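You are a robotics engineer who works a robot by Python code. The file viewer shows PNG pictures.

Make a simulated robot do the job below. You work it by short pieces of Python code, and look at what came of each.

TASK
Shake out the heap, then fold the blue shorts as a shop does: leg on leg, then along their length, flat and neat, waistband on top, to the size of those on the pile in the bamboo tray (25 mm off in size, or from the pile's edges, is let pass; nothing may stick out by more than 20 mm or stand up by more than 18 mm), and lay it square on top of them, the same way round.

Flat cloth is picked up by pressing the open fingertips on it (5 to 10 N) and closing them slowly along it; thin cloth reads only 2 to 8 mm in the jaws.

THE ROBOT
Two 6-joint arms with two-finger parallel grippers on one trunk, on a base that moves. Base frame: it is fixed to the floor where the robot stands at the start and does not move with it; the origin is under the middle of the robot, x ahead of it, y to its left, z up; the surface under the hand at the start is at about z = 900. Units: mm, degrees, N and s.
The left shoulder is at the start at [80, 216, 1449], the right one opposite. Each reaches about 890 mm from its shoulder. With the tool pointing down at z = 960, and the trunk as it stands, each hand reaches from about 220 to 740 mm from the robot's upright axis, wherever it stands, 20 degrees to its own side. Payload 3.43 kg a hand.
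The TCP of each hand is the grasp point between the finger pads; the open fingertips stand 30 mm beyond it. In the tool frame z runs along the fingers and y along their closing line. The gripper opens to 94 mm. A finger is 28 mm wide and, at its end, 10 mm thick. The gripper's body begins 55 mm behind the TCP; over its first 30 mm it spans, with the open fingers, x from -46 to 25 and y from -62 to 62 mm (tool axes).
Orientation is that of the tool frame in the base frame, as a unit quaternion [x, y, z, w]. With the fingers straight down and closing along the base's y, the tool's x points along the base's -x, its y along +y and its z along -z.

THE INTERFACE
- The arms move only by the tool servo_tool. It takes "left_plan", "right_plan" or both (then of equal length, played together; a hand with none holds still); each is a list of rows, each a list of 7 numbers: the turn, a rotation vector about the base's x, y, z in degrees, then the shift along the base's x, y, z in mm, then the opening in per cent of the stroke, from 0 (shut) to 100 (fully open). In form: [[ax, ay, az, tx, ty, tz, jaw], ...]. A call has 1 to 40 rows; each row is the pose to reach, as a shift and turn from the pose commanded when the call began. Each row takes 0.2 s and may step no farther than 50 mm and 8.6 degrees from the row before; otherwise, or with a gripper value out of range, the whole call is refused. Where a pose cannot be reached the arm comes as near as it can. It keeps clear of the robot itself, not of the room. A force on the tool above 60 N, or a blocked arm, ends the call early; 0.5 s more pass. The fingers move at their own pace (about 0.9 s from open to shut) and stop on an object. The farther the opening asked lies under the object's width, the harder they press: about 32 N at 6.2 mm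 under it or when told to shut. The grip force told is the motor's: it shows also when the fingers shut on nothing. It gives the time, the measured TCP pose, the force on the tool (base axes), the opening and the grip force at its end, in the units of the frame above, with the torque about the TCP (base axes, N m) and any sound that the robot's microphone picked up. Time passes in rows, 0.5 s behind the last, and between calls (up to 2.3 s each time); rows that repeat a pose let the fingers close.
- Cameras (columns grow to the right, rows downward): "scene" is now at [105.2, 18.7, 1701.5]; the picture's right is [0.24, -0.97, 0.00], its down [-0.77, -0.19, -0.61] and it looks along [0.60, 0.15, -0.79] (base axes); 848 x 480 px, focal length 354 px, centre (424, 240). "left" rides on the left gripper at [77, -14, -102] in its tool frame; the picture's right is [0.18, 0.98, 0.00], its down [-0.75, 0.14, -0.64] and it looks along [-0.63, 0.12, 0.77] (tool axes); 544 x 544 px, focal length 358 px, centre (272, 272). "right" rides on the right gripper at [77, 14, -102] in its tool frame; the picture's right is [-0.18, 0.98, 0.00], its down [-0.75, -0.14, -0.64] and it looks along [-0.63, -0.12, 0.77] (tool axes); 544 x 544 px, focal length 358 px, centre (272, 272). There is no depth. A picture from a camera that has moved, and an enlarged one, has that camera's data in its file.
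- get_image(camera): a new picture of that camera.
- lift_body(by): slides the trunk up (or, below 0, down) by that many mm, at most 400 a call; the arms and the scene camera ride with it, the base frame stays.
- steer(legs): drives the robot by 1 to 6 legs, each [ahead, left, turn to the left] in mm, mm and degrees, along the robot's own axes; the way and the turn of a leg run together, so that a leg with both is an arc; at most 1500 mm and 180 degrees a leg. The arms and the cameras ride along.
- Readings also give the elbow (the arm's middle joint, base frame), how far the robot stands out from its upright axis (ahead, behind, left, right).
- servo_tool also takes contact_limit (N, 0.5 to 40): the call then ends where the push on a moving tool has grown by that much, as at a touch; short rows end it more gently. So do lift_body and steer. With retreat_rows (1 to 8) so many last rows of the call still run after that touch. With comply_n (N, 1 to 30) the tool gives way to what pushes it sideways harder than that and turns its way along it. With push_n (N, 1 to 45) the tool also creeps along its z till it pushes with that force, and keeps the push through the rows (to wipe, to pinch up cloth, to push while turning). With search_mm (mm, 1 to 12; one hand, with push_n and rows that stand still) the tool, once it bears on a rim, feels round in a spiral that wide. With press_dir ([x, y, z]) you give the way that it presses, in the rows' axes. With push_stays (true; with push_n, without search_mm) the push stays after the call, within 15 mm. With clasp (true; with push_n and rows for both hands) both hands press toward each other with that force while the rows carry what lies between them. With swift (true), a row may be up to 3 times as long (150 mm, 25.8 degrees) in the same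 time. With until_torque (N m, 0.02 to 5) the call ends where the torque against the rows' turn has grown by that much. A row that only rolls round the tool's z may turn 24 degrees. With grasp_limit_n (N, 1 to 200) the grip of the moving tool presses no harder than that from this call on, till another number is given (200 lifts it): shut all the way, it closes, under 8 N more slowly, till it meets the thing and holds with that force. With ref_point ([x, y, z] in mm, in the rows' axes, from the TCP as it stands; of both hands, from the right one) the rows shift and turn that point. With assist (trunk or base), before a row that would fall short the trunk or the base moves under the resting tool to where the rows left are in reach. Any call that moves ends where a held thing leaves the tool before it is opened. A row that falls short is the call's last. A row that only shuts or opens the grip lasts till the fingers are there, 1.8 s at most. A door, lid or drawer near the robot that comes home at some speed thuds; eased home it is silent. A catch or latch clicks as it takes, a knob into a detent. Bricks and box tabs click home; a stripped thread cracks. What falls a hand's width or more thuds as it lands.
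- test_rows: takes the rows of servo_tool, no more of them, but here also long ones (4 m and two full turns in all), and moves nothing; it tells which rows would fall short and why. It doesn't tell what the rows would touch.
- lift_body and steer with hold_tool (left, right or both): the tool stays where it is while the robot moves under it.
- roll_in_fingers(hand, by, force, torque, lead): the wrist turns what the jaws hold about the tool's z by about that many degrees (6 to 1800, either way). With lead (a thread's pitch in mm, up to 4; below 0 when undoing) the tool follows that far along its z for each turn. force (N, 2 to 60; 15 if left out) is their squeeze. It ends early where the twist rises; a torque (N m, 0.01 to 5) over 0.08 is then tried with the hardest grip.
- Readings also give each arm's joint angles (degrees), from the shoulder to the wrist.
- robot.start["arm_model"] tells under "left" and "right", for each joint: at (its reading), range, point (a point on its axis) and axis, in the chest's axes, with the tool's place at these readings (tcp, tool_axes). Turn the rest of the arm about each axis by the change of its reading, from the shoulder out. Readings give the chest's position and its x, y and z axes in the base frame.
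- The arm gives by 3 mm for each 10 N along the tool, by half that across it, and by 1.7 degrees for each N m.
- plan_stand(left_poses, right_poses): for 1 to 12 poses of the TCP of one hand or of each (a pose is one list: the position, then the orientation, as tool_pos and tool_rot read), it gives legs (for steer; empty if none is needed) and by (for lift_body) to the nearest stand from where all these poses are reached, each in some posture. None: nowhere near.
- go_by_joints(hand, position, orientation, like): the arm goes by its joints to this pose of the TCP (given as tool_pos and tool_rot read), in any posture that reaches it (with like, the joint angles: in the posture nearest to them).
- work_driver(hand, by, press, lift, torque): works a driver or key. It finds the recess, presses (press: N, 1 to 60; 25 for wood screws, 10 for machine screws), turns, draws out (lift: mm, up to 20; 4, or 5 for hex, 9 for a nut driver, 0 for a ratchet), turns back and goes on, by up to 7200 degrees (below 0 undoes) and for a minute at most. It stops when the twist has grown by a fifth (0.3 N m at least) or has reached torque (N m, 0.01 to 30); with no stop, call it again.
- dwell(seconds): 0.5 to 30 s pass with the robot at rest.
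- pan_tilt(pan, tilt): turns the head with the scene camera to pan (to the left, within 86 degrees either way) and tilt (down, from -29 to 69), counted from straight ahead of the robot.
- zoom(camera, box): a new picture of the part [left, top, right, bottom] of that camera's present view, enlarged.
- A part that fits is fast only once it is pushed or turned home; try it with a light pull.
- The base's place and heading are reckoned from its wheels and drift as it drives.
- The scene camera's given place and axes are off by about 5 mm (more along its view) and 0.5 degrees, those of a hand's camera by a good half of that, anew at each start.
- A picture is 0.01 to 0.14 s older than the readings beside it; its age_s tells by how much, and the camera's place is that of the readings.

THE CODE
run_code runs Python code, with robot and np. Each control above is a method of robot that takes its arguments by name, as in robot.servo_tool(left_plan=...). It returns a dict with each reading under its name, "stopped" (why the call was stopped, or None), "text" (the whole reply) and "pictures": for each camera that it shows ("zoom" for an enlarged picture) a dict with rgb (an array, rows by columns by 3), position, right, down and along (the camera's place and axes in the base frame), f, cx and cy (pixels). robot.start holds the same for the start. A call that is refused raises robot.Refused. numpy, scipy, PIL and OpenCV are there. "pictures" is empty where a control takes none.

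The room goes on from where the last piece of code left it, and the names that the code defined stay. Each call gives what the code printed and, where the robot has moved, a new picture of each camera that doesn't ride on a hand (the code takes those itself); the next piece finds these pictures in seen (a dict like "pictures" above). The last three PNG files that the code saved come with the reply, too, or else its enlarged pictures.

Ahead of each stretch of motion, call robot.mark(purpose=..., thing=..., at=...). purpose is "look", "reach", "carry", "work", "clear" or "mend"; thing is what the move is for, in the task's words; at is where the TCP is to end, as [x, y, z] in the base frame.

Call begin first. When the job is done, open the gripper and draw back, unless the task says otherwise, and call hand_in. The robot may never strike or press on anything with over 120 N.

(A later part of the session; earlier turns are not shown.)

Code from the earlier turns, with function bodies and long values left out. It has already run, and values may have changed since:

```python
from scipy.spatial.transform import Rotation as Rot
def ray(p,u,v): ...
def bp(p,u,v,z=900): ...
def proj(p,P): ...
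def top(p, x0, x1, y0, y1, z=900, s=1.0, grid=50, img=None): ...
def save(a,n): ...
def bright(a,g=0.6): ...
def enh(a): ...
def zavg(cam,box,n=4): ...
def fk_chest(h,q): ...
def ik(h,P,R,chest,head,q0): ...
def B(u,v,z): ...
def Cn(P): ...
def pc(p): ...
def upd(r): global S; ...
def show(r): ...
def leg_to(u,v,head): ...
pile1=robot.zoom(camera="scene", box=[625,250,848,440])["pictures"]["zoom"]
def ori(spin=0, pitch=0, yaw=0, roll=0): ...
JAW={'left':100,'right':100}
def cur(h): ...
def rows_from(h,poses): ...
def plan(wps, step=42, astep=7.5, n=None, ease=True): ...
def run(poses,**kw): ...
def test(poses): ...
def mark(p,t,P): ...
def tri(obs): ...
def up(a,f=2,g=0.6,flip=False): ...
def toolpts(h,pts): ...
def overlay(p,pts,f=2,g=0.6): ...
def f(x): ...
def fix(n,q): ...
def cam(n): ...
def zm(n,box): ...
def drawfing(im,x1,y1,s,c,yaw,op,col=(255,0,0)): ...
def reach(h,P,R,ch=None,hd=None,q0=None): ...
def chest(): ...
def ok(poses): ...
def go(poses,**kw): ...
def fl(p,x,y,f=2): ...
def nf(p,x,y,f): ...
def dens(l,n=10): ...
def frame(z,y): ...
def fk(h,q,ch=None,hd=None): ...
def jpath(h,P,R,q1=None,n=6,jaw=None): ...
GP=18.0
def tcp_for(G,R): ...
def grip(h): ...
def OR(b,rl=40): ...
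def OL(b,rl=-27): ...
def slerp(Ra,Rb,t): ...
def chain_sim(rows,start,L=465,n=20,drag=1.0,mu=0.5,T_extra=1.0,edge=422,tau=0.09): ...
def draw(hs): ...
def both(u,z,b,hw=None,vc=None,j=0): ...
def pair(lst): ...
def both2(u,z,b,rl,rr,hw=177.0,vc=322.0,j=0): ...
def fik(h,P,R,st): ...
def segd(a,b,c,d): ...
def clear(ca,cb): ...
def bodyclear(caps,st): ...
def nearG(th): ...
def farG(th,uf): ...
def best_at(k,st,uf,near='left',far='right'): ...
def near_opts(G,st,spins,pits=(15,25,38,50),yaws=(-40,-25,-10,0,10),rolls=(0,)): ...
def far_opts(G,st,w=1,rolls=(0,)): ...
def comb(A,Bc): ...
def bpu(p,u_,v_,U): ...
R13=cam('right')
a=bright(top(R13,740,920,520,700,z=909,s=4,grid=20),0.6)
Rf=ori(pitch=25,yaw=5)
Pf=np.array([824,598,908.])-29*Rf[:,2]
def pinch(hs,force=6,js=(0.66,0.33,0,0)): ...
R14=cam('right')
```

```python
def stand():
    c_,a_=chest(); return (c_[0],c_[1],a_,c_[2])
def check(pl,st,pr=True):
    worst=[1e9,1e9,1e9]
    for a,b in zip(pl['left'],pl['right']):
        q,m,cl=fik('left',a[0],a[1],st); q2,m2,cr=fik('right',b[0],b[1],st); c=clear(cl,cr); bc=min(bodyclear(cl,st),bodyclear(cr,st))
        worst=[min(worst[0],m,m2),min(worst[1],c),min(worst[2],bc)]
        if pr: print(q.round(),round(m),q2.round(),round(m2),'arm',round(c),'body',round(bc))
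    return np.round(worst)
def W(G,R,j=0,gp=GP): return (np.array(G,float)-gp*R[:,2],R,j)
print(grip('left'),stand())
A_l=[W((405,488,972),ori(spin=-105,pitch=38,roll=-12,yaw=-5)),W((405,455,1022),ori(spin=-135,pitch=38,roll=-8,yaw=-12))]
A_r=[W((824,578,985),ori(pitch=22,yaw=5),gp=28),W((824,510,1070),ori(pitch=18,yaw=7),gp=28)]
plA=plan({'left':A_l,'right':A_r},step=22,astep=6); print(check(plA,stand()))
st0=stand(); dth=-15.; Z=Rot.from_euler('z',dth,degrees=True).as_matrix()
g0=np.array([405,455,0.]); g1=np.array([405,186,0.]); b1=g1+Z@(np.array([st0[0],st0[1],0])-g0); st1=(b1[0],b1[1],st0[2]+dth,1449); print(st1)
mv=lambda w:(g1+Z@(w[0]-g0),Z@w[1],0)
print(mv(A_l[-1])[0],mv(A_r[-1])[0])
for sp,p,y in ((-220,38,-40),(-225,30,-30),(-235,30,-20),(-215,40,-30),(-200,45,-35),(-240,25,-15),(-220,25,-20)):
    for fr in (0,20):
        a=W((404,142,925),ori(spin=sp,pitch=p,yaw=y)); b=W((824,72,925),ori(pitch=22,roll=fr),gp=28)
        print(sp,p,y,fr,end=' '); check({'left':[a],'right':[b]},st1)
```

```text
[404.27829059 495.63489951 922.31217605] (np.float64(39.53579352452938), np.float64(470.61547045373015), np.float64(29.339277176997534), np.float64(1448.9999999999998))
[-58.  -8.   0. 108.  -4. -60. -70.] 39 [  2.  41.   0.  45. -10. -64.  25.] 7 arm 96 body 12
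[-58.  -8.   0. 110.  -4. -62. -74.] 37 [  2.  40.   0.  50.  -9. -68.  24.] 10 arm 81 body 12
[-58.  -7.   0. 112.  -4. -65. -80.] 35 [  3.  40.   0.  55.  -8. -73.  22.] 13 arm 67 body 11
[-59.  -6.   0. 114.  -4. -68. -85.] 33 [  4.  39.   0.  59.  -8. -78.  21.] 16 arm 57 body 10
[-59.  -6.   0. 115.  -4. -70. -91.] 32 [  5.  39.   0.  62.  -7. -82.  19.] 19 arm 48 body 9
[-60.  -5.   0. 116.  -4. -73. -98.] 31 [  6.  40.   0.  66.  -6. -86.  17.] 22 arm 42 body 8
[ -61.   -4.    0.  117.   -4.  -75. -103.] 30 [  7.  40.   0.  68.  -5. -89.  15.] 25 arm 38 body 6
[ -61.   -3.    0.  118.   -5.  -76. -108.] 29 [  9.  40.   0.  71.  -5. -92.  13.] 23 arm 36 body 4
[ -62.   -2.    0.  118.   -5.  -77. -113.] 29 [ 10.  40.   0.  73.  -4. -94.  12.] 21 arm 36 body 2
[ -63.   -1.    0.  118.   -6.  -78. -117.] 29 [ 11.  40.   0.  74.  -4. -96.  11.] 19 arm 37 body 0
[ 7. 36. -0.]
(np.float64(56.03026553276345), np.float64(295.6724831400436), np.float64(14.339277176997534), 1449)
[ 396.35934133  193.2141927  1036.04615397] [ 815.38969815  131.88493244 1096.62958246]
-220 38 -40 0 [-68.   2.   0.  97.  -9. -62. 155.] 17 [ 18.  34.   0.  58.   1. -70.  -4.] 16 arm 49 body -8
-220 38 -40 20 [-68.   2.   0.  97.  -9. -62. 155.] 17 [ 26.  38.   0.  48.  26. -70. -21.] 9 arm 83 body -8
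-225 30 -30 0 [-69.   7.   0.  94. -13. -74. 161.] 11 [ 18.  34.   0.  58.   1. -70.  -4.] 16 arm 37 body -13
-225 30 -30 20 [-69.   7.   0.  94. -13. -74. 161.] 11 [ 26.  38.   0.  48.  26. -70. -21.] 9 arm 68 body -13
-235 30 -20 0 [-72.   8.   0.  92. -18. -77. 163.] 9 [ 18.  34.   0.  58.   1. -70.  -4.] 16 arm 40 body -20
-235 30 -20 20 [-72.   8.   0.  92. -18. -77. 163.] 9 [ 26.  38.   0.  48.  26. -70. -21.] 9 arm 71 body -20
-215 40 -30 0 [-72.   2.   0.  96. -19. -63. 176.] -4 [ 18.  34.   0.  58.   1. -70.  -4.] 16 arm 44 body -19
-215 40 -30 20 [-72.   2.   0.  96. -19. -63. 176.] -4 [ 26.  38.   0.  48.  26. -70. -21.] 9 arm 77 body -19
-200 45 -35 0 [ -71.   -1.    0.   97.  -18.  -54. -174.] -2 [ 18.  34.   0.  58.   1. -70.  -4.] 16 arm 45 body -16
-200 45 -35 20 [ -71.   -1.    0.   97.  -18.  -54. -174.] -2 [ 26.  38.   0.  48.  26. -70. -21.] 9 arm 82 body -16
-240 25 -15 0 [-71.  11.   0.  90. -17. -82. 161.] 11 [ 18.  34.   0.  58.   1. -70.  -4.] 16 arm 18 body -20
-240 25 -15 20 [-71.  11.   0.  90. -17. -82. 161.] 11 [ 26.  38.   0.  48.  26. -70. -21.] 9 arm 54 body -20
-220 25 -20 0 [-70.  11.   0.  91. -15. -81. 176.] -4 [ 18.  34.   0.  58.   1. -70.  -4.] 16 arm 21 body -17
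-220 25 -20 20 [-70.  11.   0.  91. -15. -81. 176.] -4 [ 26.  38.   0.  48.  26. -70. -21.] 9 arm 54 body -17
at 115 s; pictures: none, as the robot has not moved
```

```python
def to_now(w,st_then):
    s0=stand(); Z=Rot.from_euler('z',s0[2]-st_then[2],degrees=True).as_matrix()
    return (Z@(w[0]-np.array([st_then[0],st_then[1],st_then[3]]))+[s0[0],s0[1],s0[3]],Z@w[1],w[2])
def tst(wl,wr):
    return robot.test_rows(left_plan=rows_from('left',wl),right_plan=rows_from('right',wr))['text']
for dth in (0,-8,-15,-22):
    Z=Rot.from_euler('z',dth,degrees=True).as_matrix()
    g1=np.array([405,180,0.]); b1=g1+Z@(np.array([st0[0],st0[1],0])-g0); st1=(b1[0],b1[1],st0[2]+dth,1449); print(np.round(st1))
    for sp,p,y in ((-182,38,-40),(-175,45,-45),(-190,28,-30),(-170,30,-55)):
        a=W((404,142,925),ori(spin=sp,pitch=p,yaw=y)); b=W((824,72,925),ori(pitch=22,roll=20),gp=28)
        print(' ',sp,p,y,end=' '); check({'left':[a],'right':[b]},st1)
        t=tst(A_l+[to_now(a,st1)],A_r+[to_now(b,st1)])
        print('     ',[l[:130] for l in t.split('\n')])
```

```text
[  40.  196.   29. 1449.]
  -182 38 -40 [-62.  -1.   0. 100.   5. -62. 170.] 2 [ 35.  30.   0.  63.  23. -74. -13.] 19 arm 68 body 2
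      ["left hand would fall short: row 2, 3 (row 2: the arm would meet the robot's body; short by 42.0 mm and 25.0 degrees; no clear post"]
  -175 45 -45 [-60.  -3.   0. 100.  13. -53. 167.] 5 [ 35.  30.   0.  63.  23. -74. -13.] 19 arm 87 body 8
      ["left hand would fall short: row 2, 3 (row 2: the arm would meet the robot's body; short by 42.0 mm and 25.0 degrees; another postu"]
  -190 28 -30 [-66.   5.   0.  97.  -3. -74. 176.] -4 [ 35.  30.   0.  63.  23. -74. -13.] 19 arm 47 body -7
      ["left hand would fall short: row 2, 3 (row 2: the arm would meet the robot's body; short by 42.0 mm and 25.0 degrees; no clear post"]
  -170 30 -55 [-59.   5.   0.  97.  13. -74. 164.] 8 [ 35.  30.   0.  63.  23. -74. -13.] 19 arm 62 body 6
      ["left hand would fall short: row 2, 3 (row 2: the arm would meet the robot's body; short by 42.0 mm and 25.0 degrees; no clear post"]
[  45.  246.   21. 1449.]
  -182 38 -40 [ -65.   -0.    0.   99.   -3.  -61. -178.] -6 [ 30.  34.   0.  55.  24. -72. -17.] 14 arm 68 body -3
      ["left hand would fall short: row 2, 3 (row 2: the arm would meet the robot's body; short by 42.0 mm and 25.0 degrees; no clear post"]
  -175 45 -45 [ -63.   -3.    0.  100.    3.  -51. -179.] -7 [ 30.  34.   0.  55.  24. -72. -17.] 14 arm 85 body 3
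      ["left hand would fall short: row 2, 3 (row 2: the arm would meet the robot's body; short by 42.0 mm and 25.0 degrees; no clear post"]
  -190 28 -30 [ -67.    6.    0.   96.   -8.  -75. -174.] -2 [ 30.  34.   0.  55.  24. -72. -17.] 14 arm 49 body -9
      ["left hand would fall short: row 2, 3 (row 2: the arm would meet the robot's body; short by 42.0 mm and 25.0 degrees; no clear post"]
  -170 30 -55 [-60.   5.   0.  97.   8. -73. 174.] -2 [ 30.  34.   0.  55.  24. -72. -17.] 14 arm 61 body 8
      ["left hand would fall short: row 2, 3 (row 2: the arm would meet the robot's body; short by 42.0 mm and 25.0 degrees; no clear post"]
[  56.  290.   14. 1449.]
  -182 38 -40 [ -67.    1.    0.   98.   -9.  -62. -168.] 4 [ 25.  38.   0.  48.  25. -70. -20.] 9 arm 72 body -7
      ["left hand would fall short: row 2, 3 (row 2: the arm would meet the robot's body; short by 42.0 mm and 25.0 degrees; no clear post"]
  -175 45 -45 [ -66.   -3.    0.   99.   -6.  -51. -167.] 5 [ 25.  38.   0.  48.  25. -70. -20.] 9 arm 88 body -2
      ["left hand would fall short: row 2, 3 (row 2: the arm would meet the robot's body; short by 42.0 mm and 25.0 degrees; no clear post"]
  -190 28 -30 [ -69.    7.    0.   95.  -11.  -76. -166.] 6 [ 25.  38.   0.  48.  25. -70. -20.] 9 arm 56 body -11
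      ["left hand would fall short: row 2, 3 (row 2: the arm would meet the robot's body; short by 42.0 mm and 25.0 degrees; no clear post"]
  -170 30 -55 [ -62.    5.    0.   97.    4.  -72. -178.] -6 [ 25.  38.   0.  48.  25. -70. -20.] 9 arm 65 body 7
      ["left hand would fall short: row 2, 3 (row 2: the arm would meet the robot's body; short by 42.0 mm and 25.0 degrees; no clear post"]
[  72.  331.    7. 1449.]
  -182 38 -40 [ -69.    2.    0.   97.  -15.  -64. -158.] 14 [ 21.  42.   0.  41.  26. -69. -24.] 5 arm 81 body -11
      ["left hand would fall short: row 2, 3 (row 2: the arm would meet the robot's body; short by 42.0 mm and 25.0 degrees; no clear post"]
  -175 45 -45 [ -68.   -2.    0.   98.  -14.  -53. -155.] 17 [ 21.  42.   0.  41.  26. -69. -24.] 5 arm 95 body -8
      ["left hand would fall short: row 2, 3 (row 2: the arm would meet the robot's body; short by 42.0 mm and 25.0 degrees; no clear post"]
  -190 28 -30 [ -70.    8.    0.   93.  -15.  -78. -158.] 14 [ 21.  42.   0.  41.  26. -69. -24.] 5 arm 67 body -12
      ["left hand would fall short: row 2, 3 (row 2: the arm would meet the robot's body; short by 42.0 mm and 25.0 degrees; no clear post"]
  -170 30 -55 [ -63.    5.    0.   96.   -1.  -71. -169.] 3 [ 21.  42.   0.  41.  26. -69. -24.] 5 arm 74 body 4
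      ["left hand would fall short: row 2, 3 (row 2: the arm would meet the robot's body; short by 42.0 mm and 25.0 degrees; no clear post"]
at 115 s; pictures: scene
```

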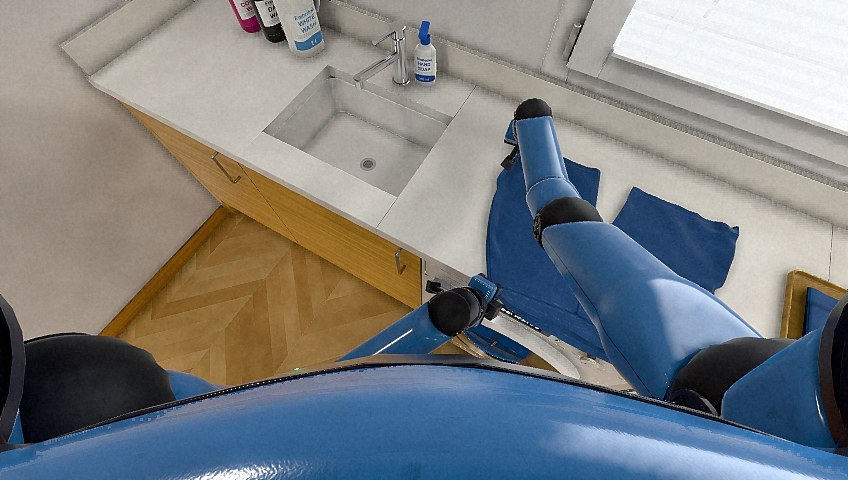

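```python
s0=stand(); Zs=Rot.from_euler('z',s0[2],degrees=True).as_matrix(); cs=np.array([s0[0],s0[1],s0[3]])
Pl_,Rl_=cur('left'); print('now',(Zs.T@(Pl_-205*Rl_[:,2]-cs)).round())
w=A_l[-1]; print('A2',(Zs.T@(w[0]-205*w[1][:,2]-cs)).round())
def wtest(x,y,z):
    Wp=Zs@np.array([x,y,z])+cs; w=(Wp+205*Rl_[:,2],Rl_,0)
    mid=(Zs@np.array([x+60,y,z])+cs+205*Rl_[:,2],Rl_,0)
    t=robot.test_rows(left_plan=rows_from('left',[mid,w]))['text']
    return 'ok' if 'every row' in t else t[t.find('(row'):][:70]
for z in (-360,-270):
    for y in (0,-50,-100,-150,-200):
        res=None
        for x in (170,190,210,230,250,270,290,320):
            t=wtest(x,y,z)
            if t=='ok': res=x;break
            last=t
        print(z,y,res,last)
```

```text
now [ 241.  -43. -357.]
A2 [ 229.  -80. -253.]
-360 0 210 (row 2: the arm would meet the robot's body; short by 4.0 mm and 0.0 d
-360 -50 230 (row 2: the arm would meet the robot's body; short by 21.0 mm and 0.0 
-360 -100 290 (row 2: the arm would meet the robot's body; short by 15.0 mm and 0.0 
-360 -150 320 (row 2: the arm would meet the robot's body; short by 27.0 mm and 0.0 
-360 -200 None (row 2: the arm would meet the robot's body; short by 30.0 mm and 0.0 
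-270 0 210 (row 2: the arm would meet the robot's body; short by 4.0 mm and 0.0 d
-270 -50 250 (row 2: the arm would meet the robot's body; short by 4.0 mm and 0.0 d
-270 -100 290 (row 2: the arm would meet the robot's body; short by 15.0 mm and 0.0 
-270 -150 None (row 1: the arm would meet the other arm; short by 49.0 mm and 0.0 deg
-270 -200 None (row 1: the arm would meet the other arm; short by 95.0 mm and 0.0 deg
at 115 s; pictures: scene
```

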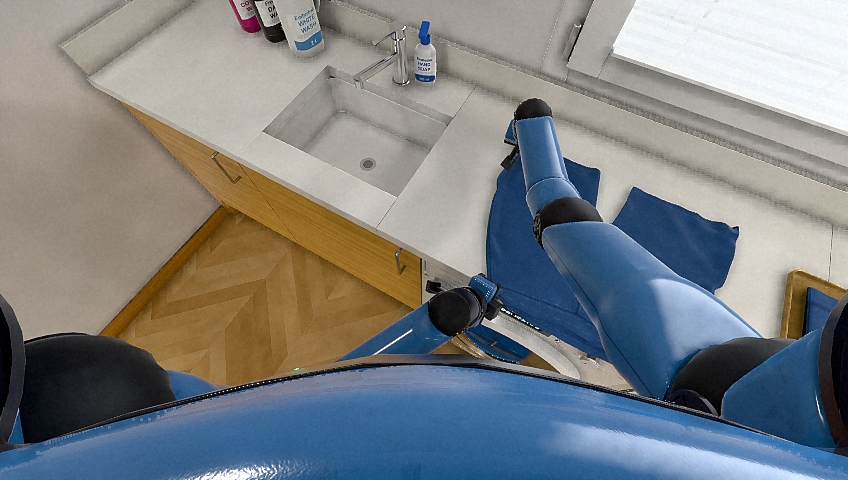

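```python
A_l=[W((405,491,968),ori(spin=-100,pitch=38,roll=-10,yaw=-12)),W((405,466,1014),ori(spin=-125,pitch=40,roll=-5,yaw=-28))]
A_r=[W((824,574,985),ori(pitch=30,yaw=8),gp=28),W((824,490,1085),ori(pitch=38,yaw=12),gp=28)]
plA=plan({'left':A_l,'right':A_r},step=22,astep=6); print(check(plA,stand(),False),ok(plA))
check({k:v[-1:] for k,v in plA.items()},stand())
st0=stand(); dth=-8.; Z=Rot.from_euler('z',dth,degrees=True).as_matrix()
g0=np.array([405,466,0.]); g1=np.array([405,250,0.]); b1=g1+Z@(np.array([st0[0],st0[1],0])-g0); st1=(b1[0],b1[1],st0[2]+dth,1449); print(np.round(st1))
mv=lambda w:(g1+Z@(w[0]-g0),Z@w[1],0)
Bl,Br=mv(A_l[-1]),mv(A_r[-1]); print(Bl[0]+18*Bl[1][:,2],Br[0]+28*Br[1][:,2])
st2=(30,220,0,1449)
for t in (0,.33,.66,1):
    st=tuple(np.array(st1)*(1-t)+np.array(st2)*t); check({'left':[Bl],'right':[Br]},st)
for sp,p,y in ((-200,38,-15),(-210,30,-10),(-215,38,-10),(-220,30,0),(-205,45,-20)):
    a=W((404,142,925),ori(spin=sp,pitch=p,yaw=y)); b=W((824,72,925),ori(pitch=35,roll=20),gp=28)
    print(' ',sp,p,y,end=' '); check({'left':[a],'right':[b]},st2)
    t=tst(A_l+[to_now(Bl,st2),to_now(a,st2)],A_r+[to_now(Br,st2),to_now(b,st2)])
    print('     ',[l[:130] for l in t.split('\n')])
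```

```text
[ 9.  4. 13.] True
[ -57.   -3.    0.  118.    6.  -75. -127.] 29 [ 13.  27.   0.  93.  -3. -82.   4.] 33 arm 4 body 14
[  44.  305.   21. 1449.]
[ 405.  250. 1014.] [ 823.26247523  215.45290435 1085.        ]
[ -57.   -3.    0.  118.    6.  -75. -127.] 29 [ 13.  27.   0.  93.  -3. -82.   4.] 33 arm 4 body 17
[ -48.   -9.    0.  124.    7.  -75. -129.] 23 [  1.  32.   0.  84.  -6. -79.   8.] 36 arm 33 body 35
[ -37.  -15.    0.  129.    9.  -75. -132.] 18 [ -9.  38.   0.  73.  -8. -74.  12.] 29 arm 63 body 47
[ -24.  -22.    0.  134.   13.  -74. -138.] 13 [-19.  46.   0.  58. -10. -68.  16.] 16 arm 99 body 47
  -200 38 -15 [ -58.   -8.    0.  108.  -26.  -72. -155.] 17 [  1.  50.   0.  20.  33. -41. -27.] -1 arm 135 body 19
      ['every row is in reach']
  -210 30 -10 [ -56.   -4.    0.  106.  -21.  -81. -165.] 7 [  1.  50.   0.  20.  33. -41. -27.] -1 arm 124 body 23
      ['every row is in reach']
  -215 38 -10 [ -59.   -7.    0.  106.  -29.  -75. -164.] 8 [  1.  50.   0.  20.  33. -41. -27.] -1 arm 132 body 16
      ['every row is in reach']
  -220 30 0 [ -58.   -1.    0.  104.  -25.  -86. -164.] 8 [  1.  50.   0.  20.  33. -41. -27.] -1 arm 112 body 19
      ['every row is in reach']
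  -205 45 -20 [ -59.  -12.    0.  108.  -30.  -61. -160.] 12 [  1.  50.   0.  20.  33. -41. -27.] -1 arm 145 body 18
      ['every row is in reach']
at 115 s; pictures: scene
```

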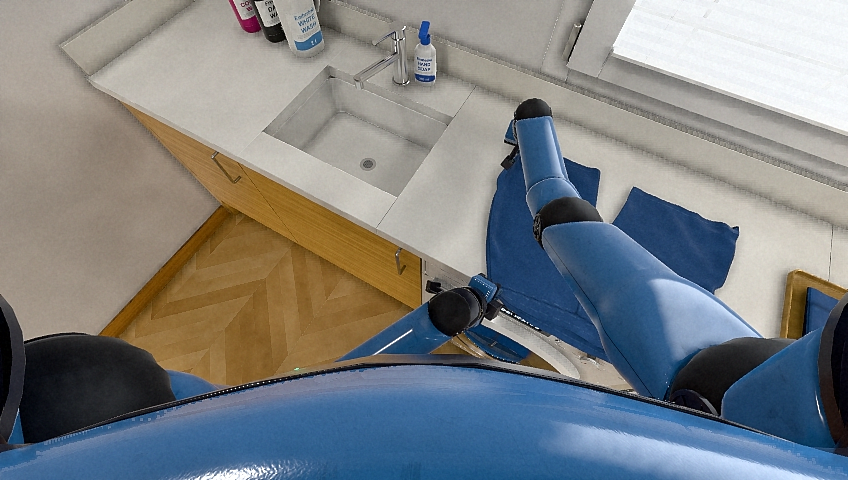

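```python
A_l=[W((405,489,964),ori(spin=-100,pitch=38,roll=-10,yaw=-12)),W((405,464,1005),ori(spin=-125,pitch=40,roll=-5,yaw=-29))]
A_r=[W((824,566,985),ori(pitch=26,yaw=8),gp=28),W((824,485,1080),ori(pitch=27,yaw=12),gp=28)]
plA=plan({'left':A_l,'right':A_r},step=22,astep=6); print(check(plA,stand(),False))
mark("work","blue shorts, fold leg on leg",A_r[-1][0])
r=go(plA)
R15=cam('right'); L15=cam('left'); save(np.hstack([up(L15['rgb'],1.5,0.6,flip=True),up(R15['rgb'],1.5,0.6,flip=True)]),"z1.png")
S19=zm('scene',[440,80,780,380]); save(up(S19['rgb'],1.8,0.6),"z2.png")
```

```text
[ 8. 28. 13.]
stopped: None t 118.1
left C [ 396.7  471.7 1018.2] F [ 0.2 -2.1  0.5] w 6.0 g 30.1 q [-56.5, -3.6, 0.0, 116.5, 6.5, -72.9, -128.2]
right C [ 812.2  482.4 1102.5] F [-0.4 -0.9  0.4] w 5.8 g 22.5 q [13.8, 33.1, 0.0, 85.6, -1.5, -91.9, 3.5]
at 118 s; pictures: scene, z1.png, z2.png
```

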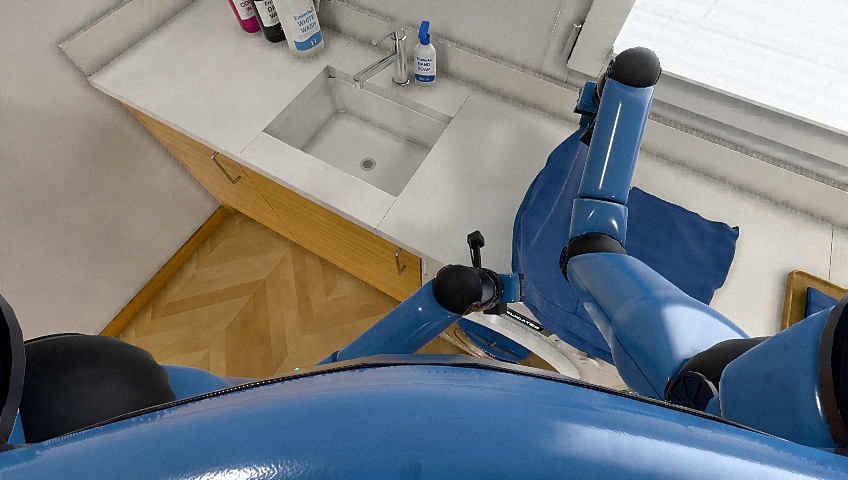

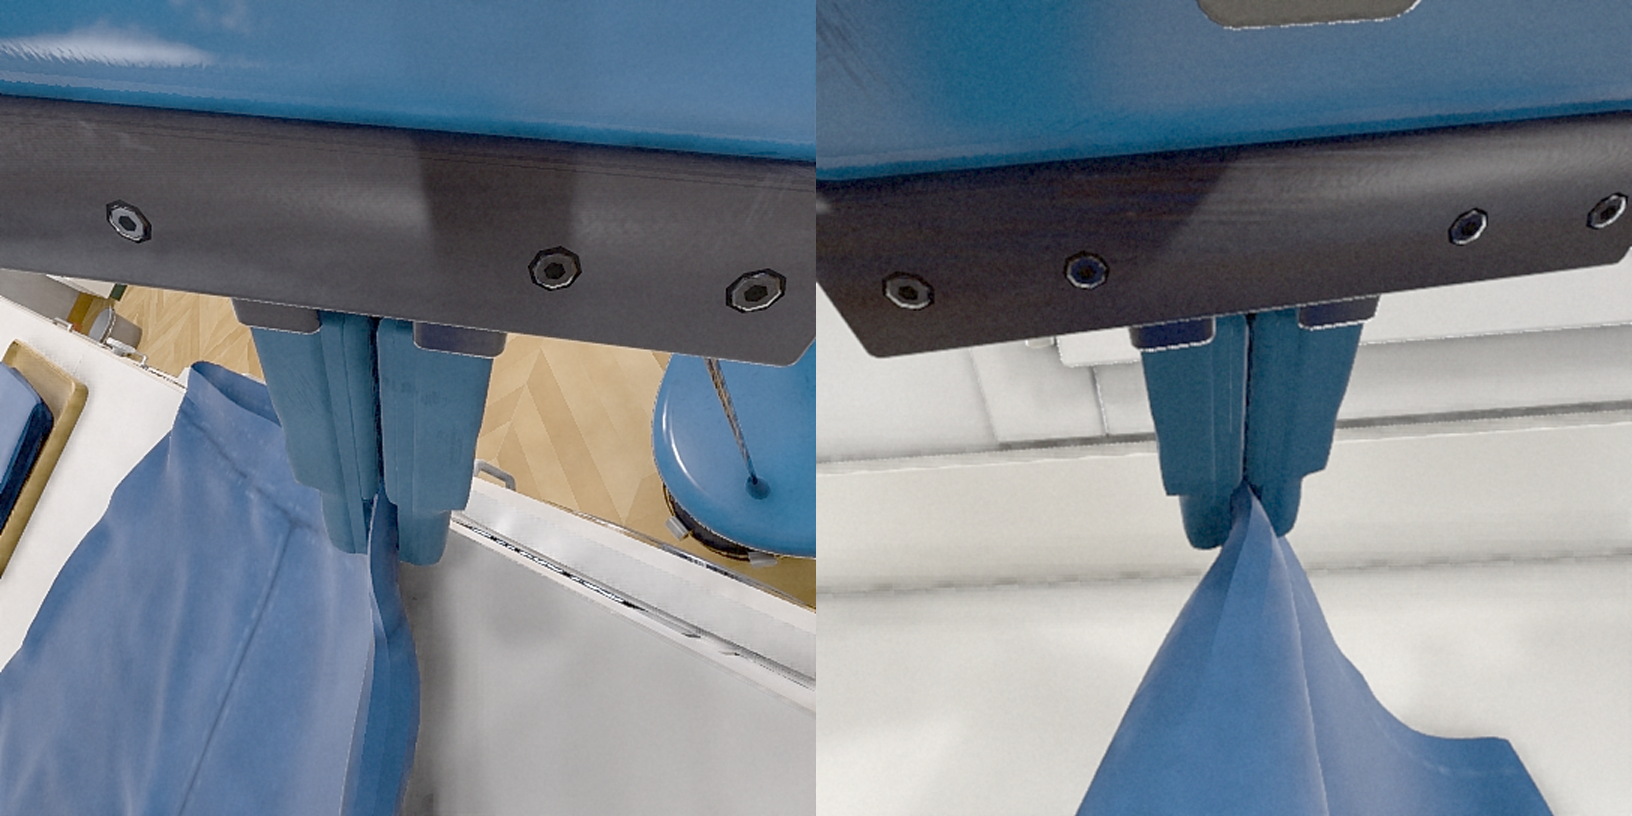

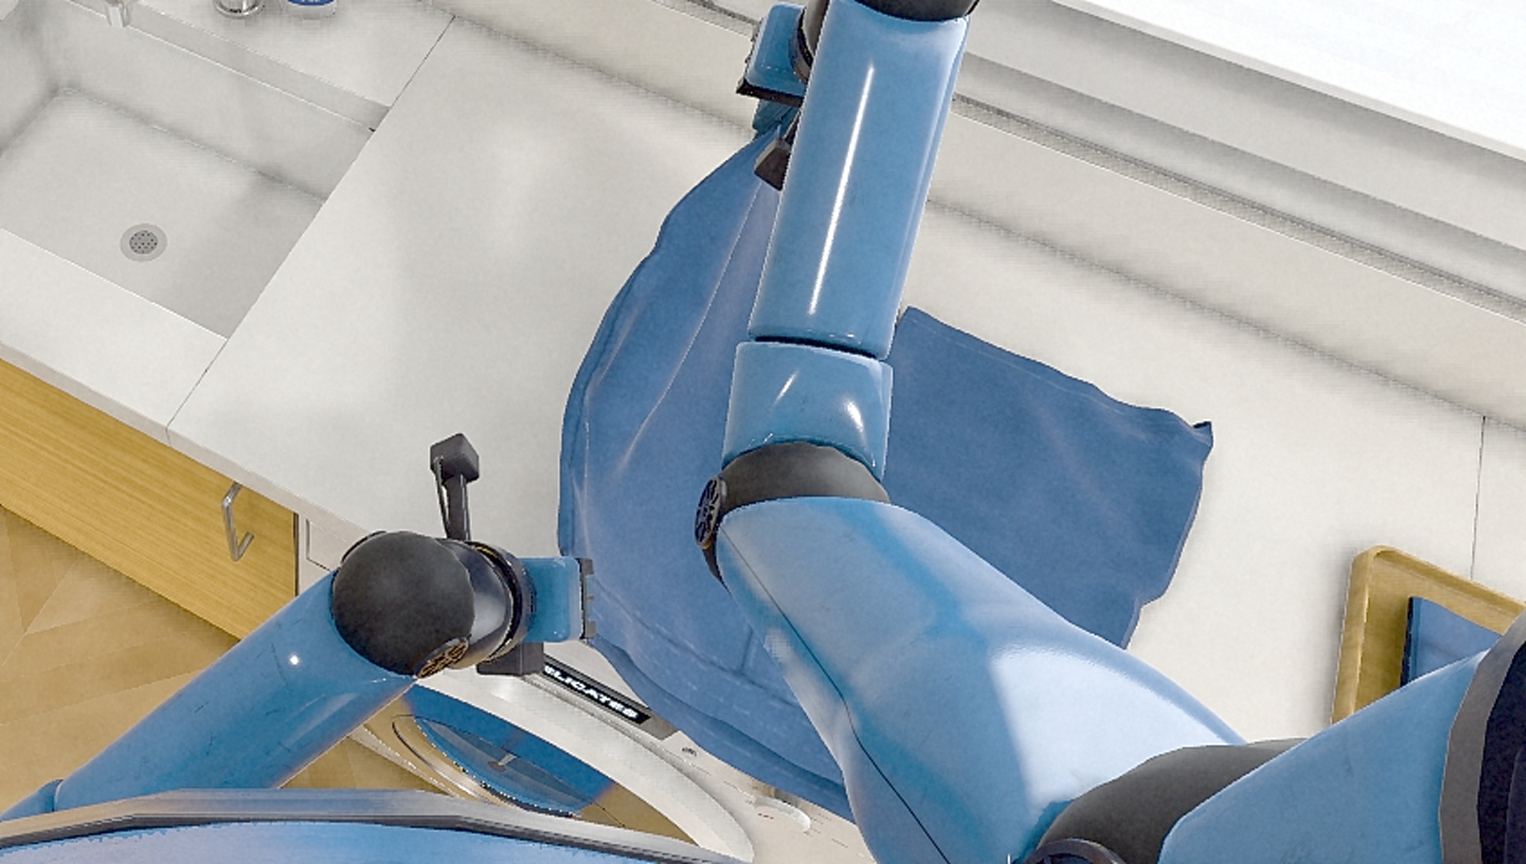

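```python
st0=stand(); dth=-8.; Z=Rot.from_euler('z',dth,degrees=True).as_matrix()
g0=grip('left')*[1,1,0]; g1=np.array([405,255,0.]); b1=g1+Z@(np.array([st0[0],st0[1],0])-g0)
def leg_st(u,v,hd):
    s=stand(); dth=hd-s[2]; a=np.radians(s[2]+dth/2); k=np.sinc(np.radians(dth)/2/np.pi); d=np.array([u-s[0],v-s[1]])
    return [float((d[0]*np.cos(a)+d[1]*np.sin(a))/k), float((-d[0]*np.sin(a)+d[1]*np.cos(a))/k), float(dth)]
leg=leg_st(b1[0],b1[1],st0[2]+dth); print(b1,leg)
mark("work","blue shorts, fold leg on leg",(811,215,1102))
r=upd(robot.steer(legs=[leg])); show(r); print(stand())
if r['stopped'] is None:
    for t in (0,.33,.66,1):
        st=tuple(np.array(stand())*(1-t)+np.array((48,220,0,1449))*t); check({'left':[cur('left')],'right':[cur('right')]},st)
R15=cam('right'); L15=cam('left'); save(np.hstack([up(L15['rgb'],1.5,0.6,flip=True),up(R15['rgb'],1.5,0.6,flip=True)]),"z1.png")
```

```text
[ 43.94371622 311.70889809   0.        ] [-65.06690783562954, -145.17038677394396, -8.0]
stopped: None t 120.4
left C [ 396.4  266.1 1017.6] F [ 0.7 -1.7  1.2] w 5.8 g 29.7 q [-56.5, -3.4, 0.0, 116.3, 6.5, -73.2, -128.2]
right C [ 808.6  219.7 1102.2] F [-0.4 -0.9  0.4] w 5.8 g 22.1 q [13.9, 32.8, 0.0, 86.1, -1.2, -91.6, 3.0]
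(np.float64(42.99730958816995), np.float64(312.7282388403373), np.float64(21.54577945256743), np.float64(1448.9999999999998))
[ -56.   -4.    0.  116.    7.  -73. -128.] 31 [ 14.  33.   0.  86.  -1. -91.   3.] 24 arm 29 body 17
[ -47.  -10.    0.  123.    8.  -73. -130.] 24 [  2.  37.   0.  78.  -3. -88.   7.] 27 arm 58 body 35
[ -37.  -18.    0.  129.   10.  -73. -133.] 18 [ -9.  43.   0.  67.  -5. -83.  11.] 23 arm 89 body 48
[ -24.  -25.    0.  134.   14.  -71. -140.] 13 [-19.  51.   0.  52.  -7. -76.  15.] 11 arm 129 body 47
at 121 s; pictures: scene, z1.png
```

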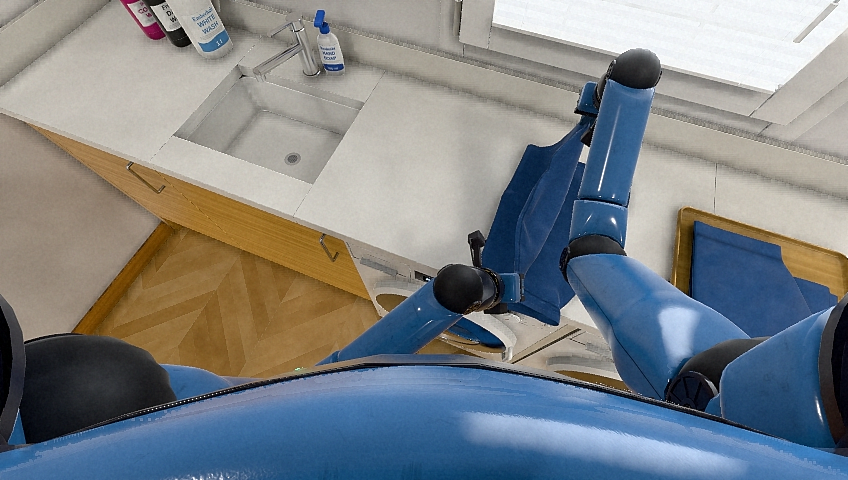

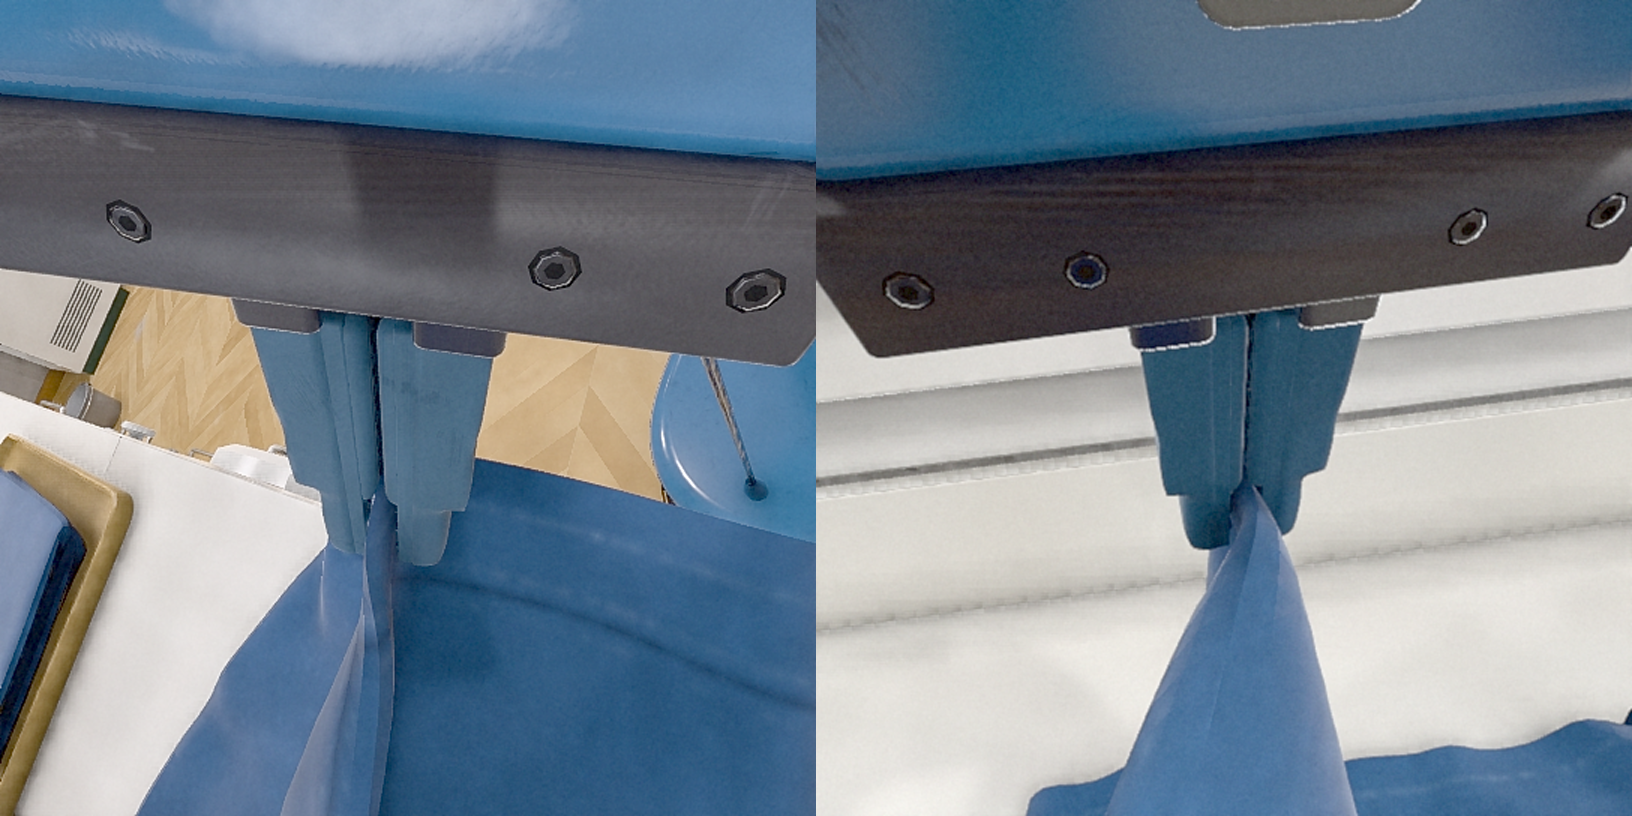

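```python
leg=leg_st(48,220,0); print(leg)
mark("work","blue shorts, fold leg on leg",cur('right')[0])
r=upd(robot.steer(legs=[leg],hold_tool='both')); show(r); print(stand())
S20=zm('scene',[300,100,620,340]); save(up(S20['rgb'],1.8,0.6),"z1.png")
save(bright(top(S20,340,960,-120,480,z=903,s=1.8),0.6),"t.png")
R16=cam('right'); L16=cam('left'); save(np.hstack([up(L16['rgb'],1.5,0.6,flip=True),up(R16['rgb'],1.5,0.6,flip=True)]),"z2.png")
```

```text
[-12.491387018388536, -92.57355002748346, -21.54577945256743]
stopped: None t 125.0
left C [ 396.   269.  1017.4] F [-0.1 -1.5  1.4] w 5.8 g 29.8 q [-24.1, -25.4, 0.0, 134.4, 13.7, -71.3, -139.5]
right C [ 808.8  224.2 1102.5] F [-1.  -1.4  0.6] w 5.8 g 22.0 q [-19.4, 51.0, 0.0, 51.9, -6.8, -76.6, 15.3]
(np.float64(48.17737802178663), np.float64(222.43639595836348), np.float64(0.16535221158599178), np.float64(1448.9999999999998))
at 125 s; pictures: scene, z1.png, t.png, z2.png
```

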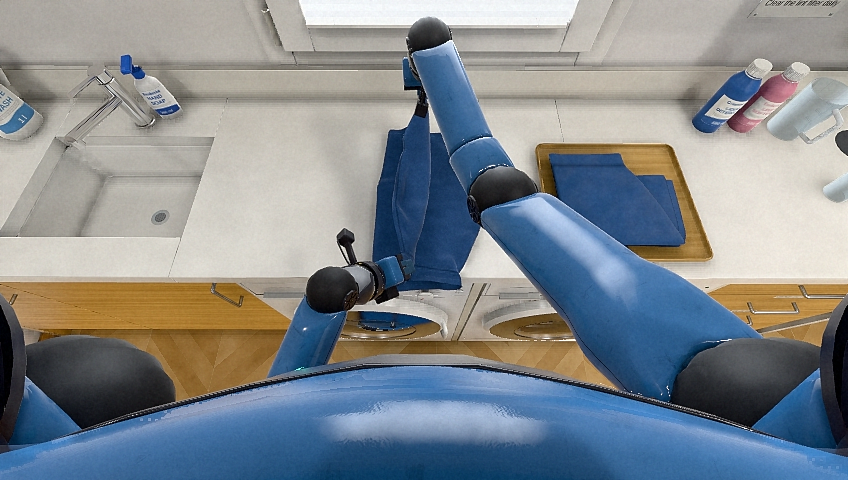

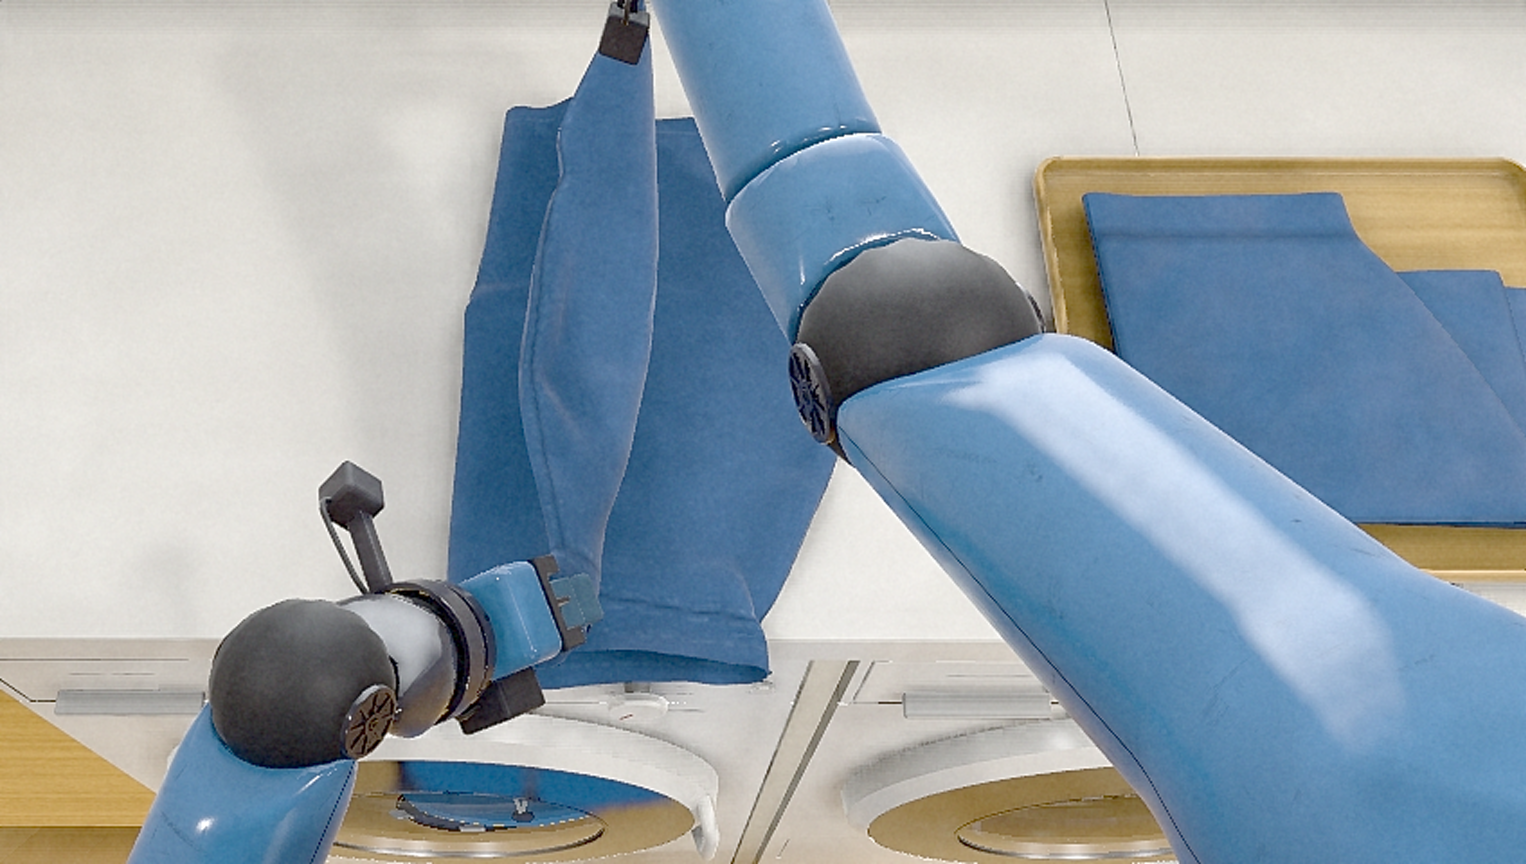

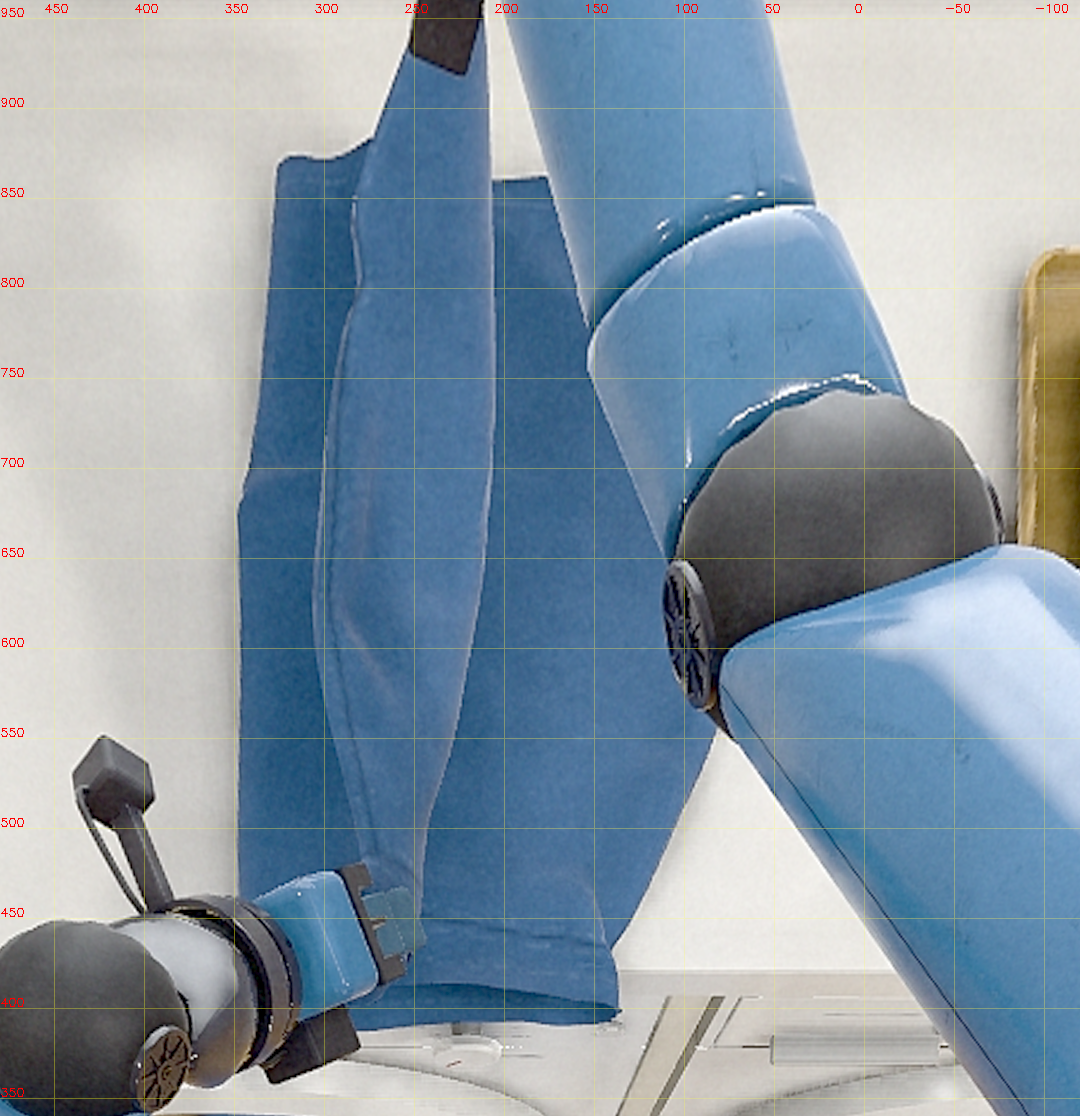

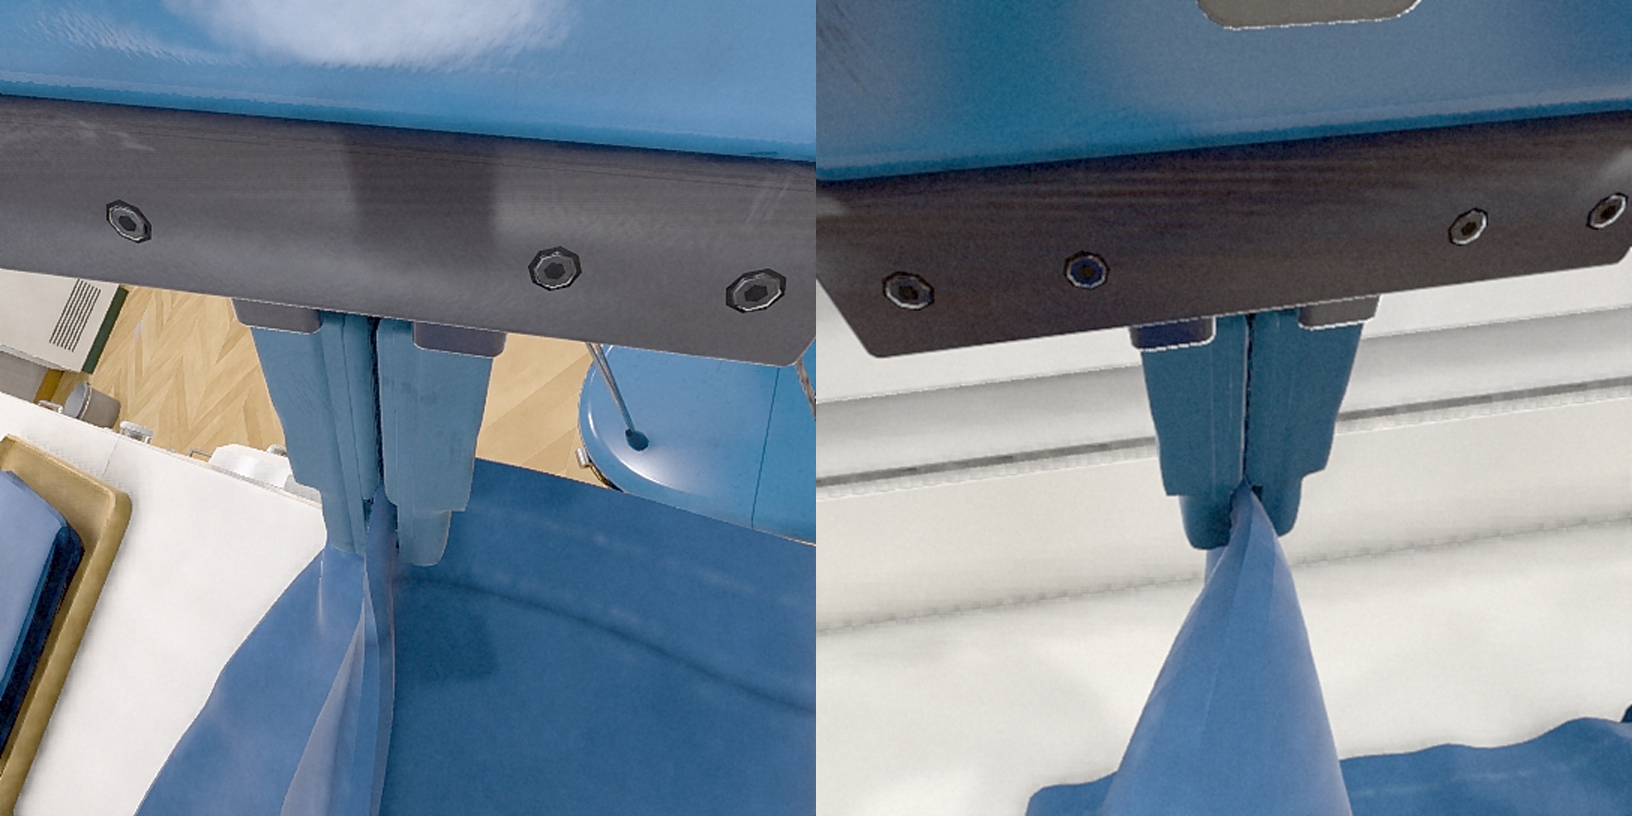

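```python
# drift between stands from the counter joint and the lower hem corner
print('joint',bp(*nf(S20,1105,0,1.8),900).round(1),bp(*nf(S20,1138,155,1.8),900).round(1))
print('hem corner',bp(*fl(R16,1625-816,705,1.5),915).round(1))
PL1=fix('scene',pc(pile1)); print('joint before',bp(*nf(PL1,607,0,1.6),900).round(1))
C_l=[W((405,205,988),ori(spin=-160,pitch=38,yaw=-22)),W((404,165,958),ori(spin=-195,pitch=34,yaw=-14)),W((404,148,934),ori(spin=-212,pitch=32,yaw=-10))]
C_r=[W((822,165,1030),ori(pitch=32,yaw=4,roll=10),gp=28),W((824,108,965),ori(pitch=34,roll=20),gp=28),W((824,86,926),ori(pitch=36,roll=25),gp=28)]
plC=plan({'left':C_l,'right':C_r},step=24,astep=7); print(check(plC,stand(),False),len(plC['left']),ok(plC))
check({k:v[-1:] for k,v in plC.items()},stand())
```

```text
joint [ 994.1 -175.2  900. ] [ 826.3 -174.6  900. ]
hem corner [853.8  49.7 915. ]
joint before [ 866.9 -172.2  900. ]
[ 2. 74. 16.] 11 True
[ -59.   -6.    0.  110.  -24.  -82. -164.] 8 [  2.  42.   0.  34.  37. -48. -28.] 2 arm 90 body 16
at 125 s; pictures: scene
```

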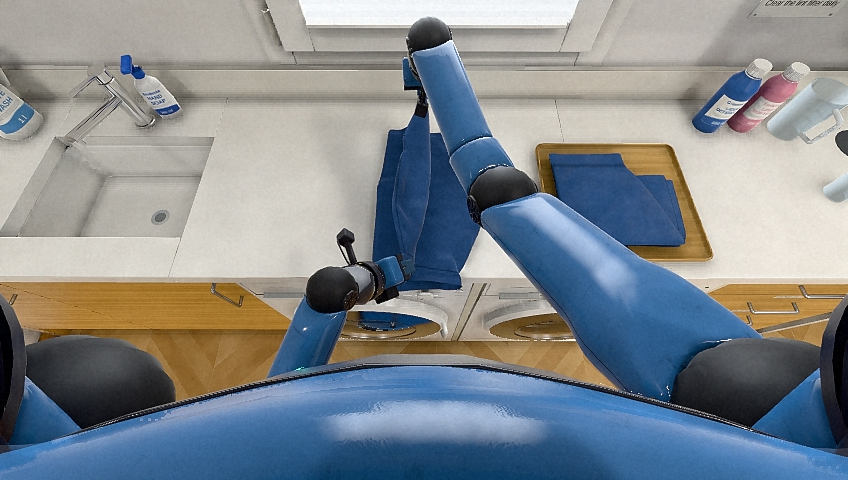

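```python
C_r[-1]=W((824,82,926),ori(pitch=36,roll=25),gp=28)
plC=plan({'left':C_l,'right':C_r},step=24,astep=7)
mark("work","blue shorts, fold leg on leg",C_r[-1][0])
r=go(plC)
S21=zm('scene',[300,100,620,340]); save(up(S21['rgb'],1.8,0.6),"z1.png")
save(bright(top(S21,340,960,-120,480,z=908,s=1.8),0.6),"t.png")
R17=cam('right'); L17=cam('left'); save(np.hstack([up(L17['rgb'],1.5,0.6,flip=True),up(R17['rgb'],1.5,0.6,flip=True)]),"z2.png")
```

```text
stopped: None t 127.9
left C [394.4 149.4 949.9] F [-0.7  0.2  2.3] w 5.8 g 29.4 q [-59.5, -6.5, 0.0, 110.1, -23.9, -82.0, -164.2]
right C [808.6  70.2 947.1] F [-2.6 -0.8  1.6] w 5.6 g 21.8 q [2.5, 41.9, 0.0, 35.4, 36.0, -48.3, -27.6]
at 128 s; pictures: scene, z1.png, t.png, z2.png
```

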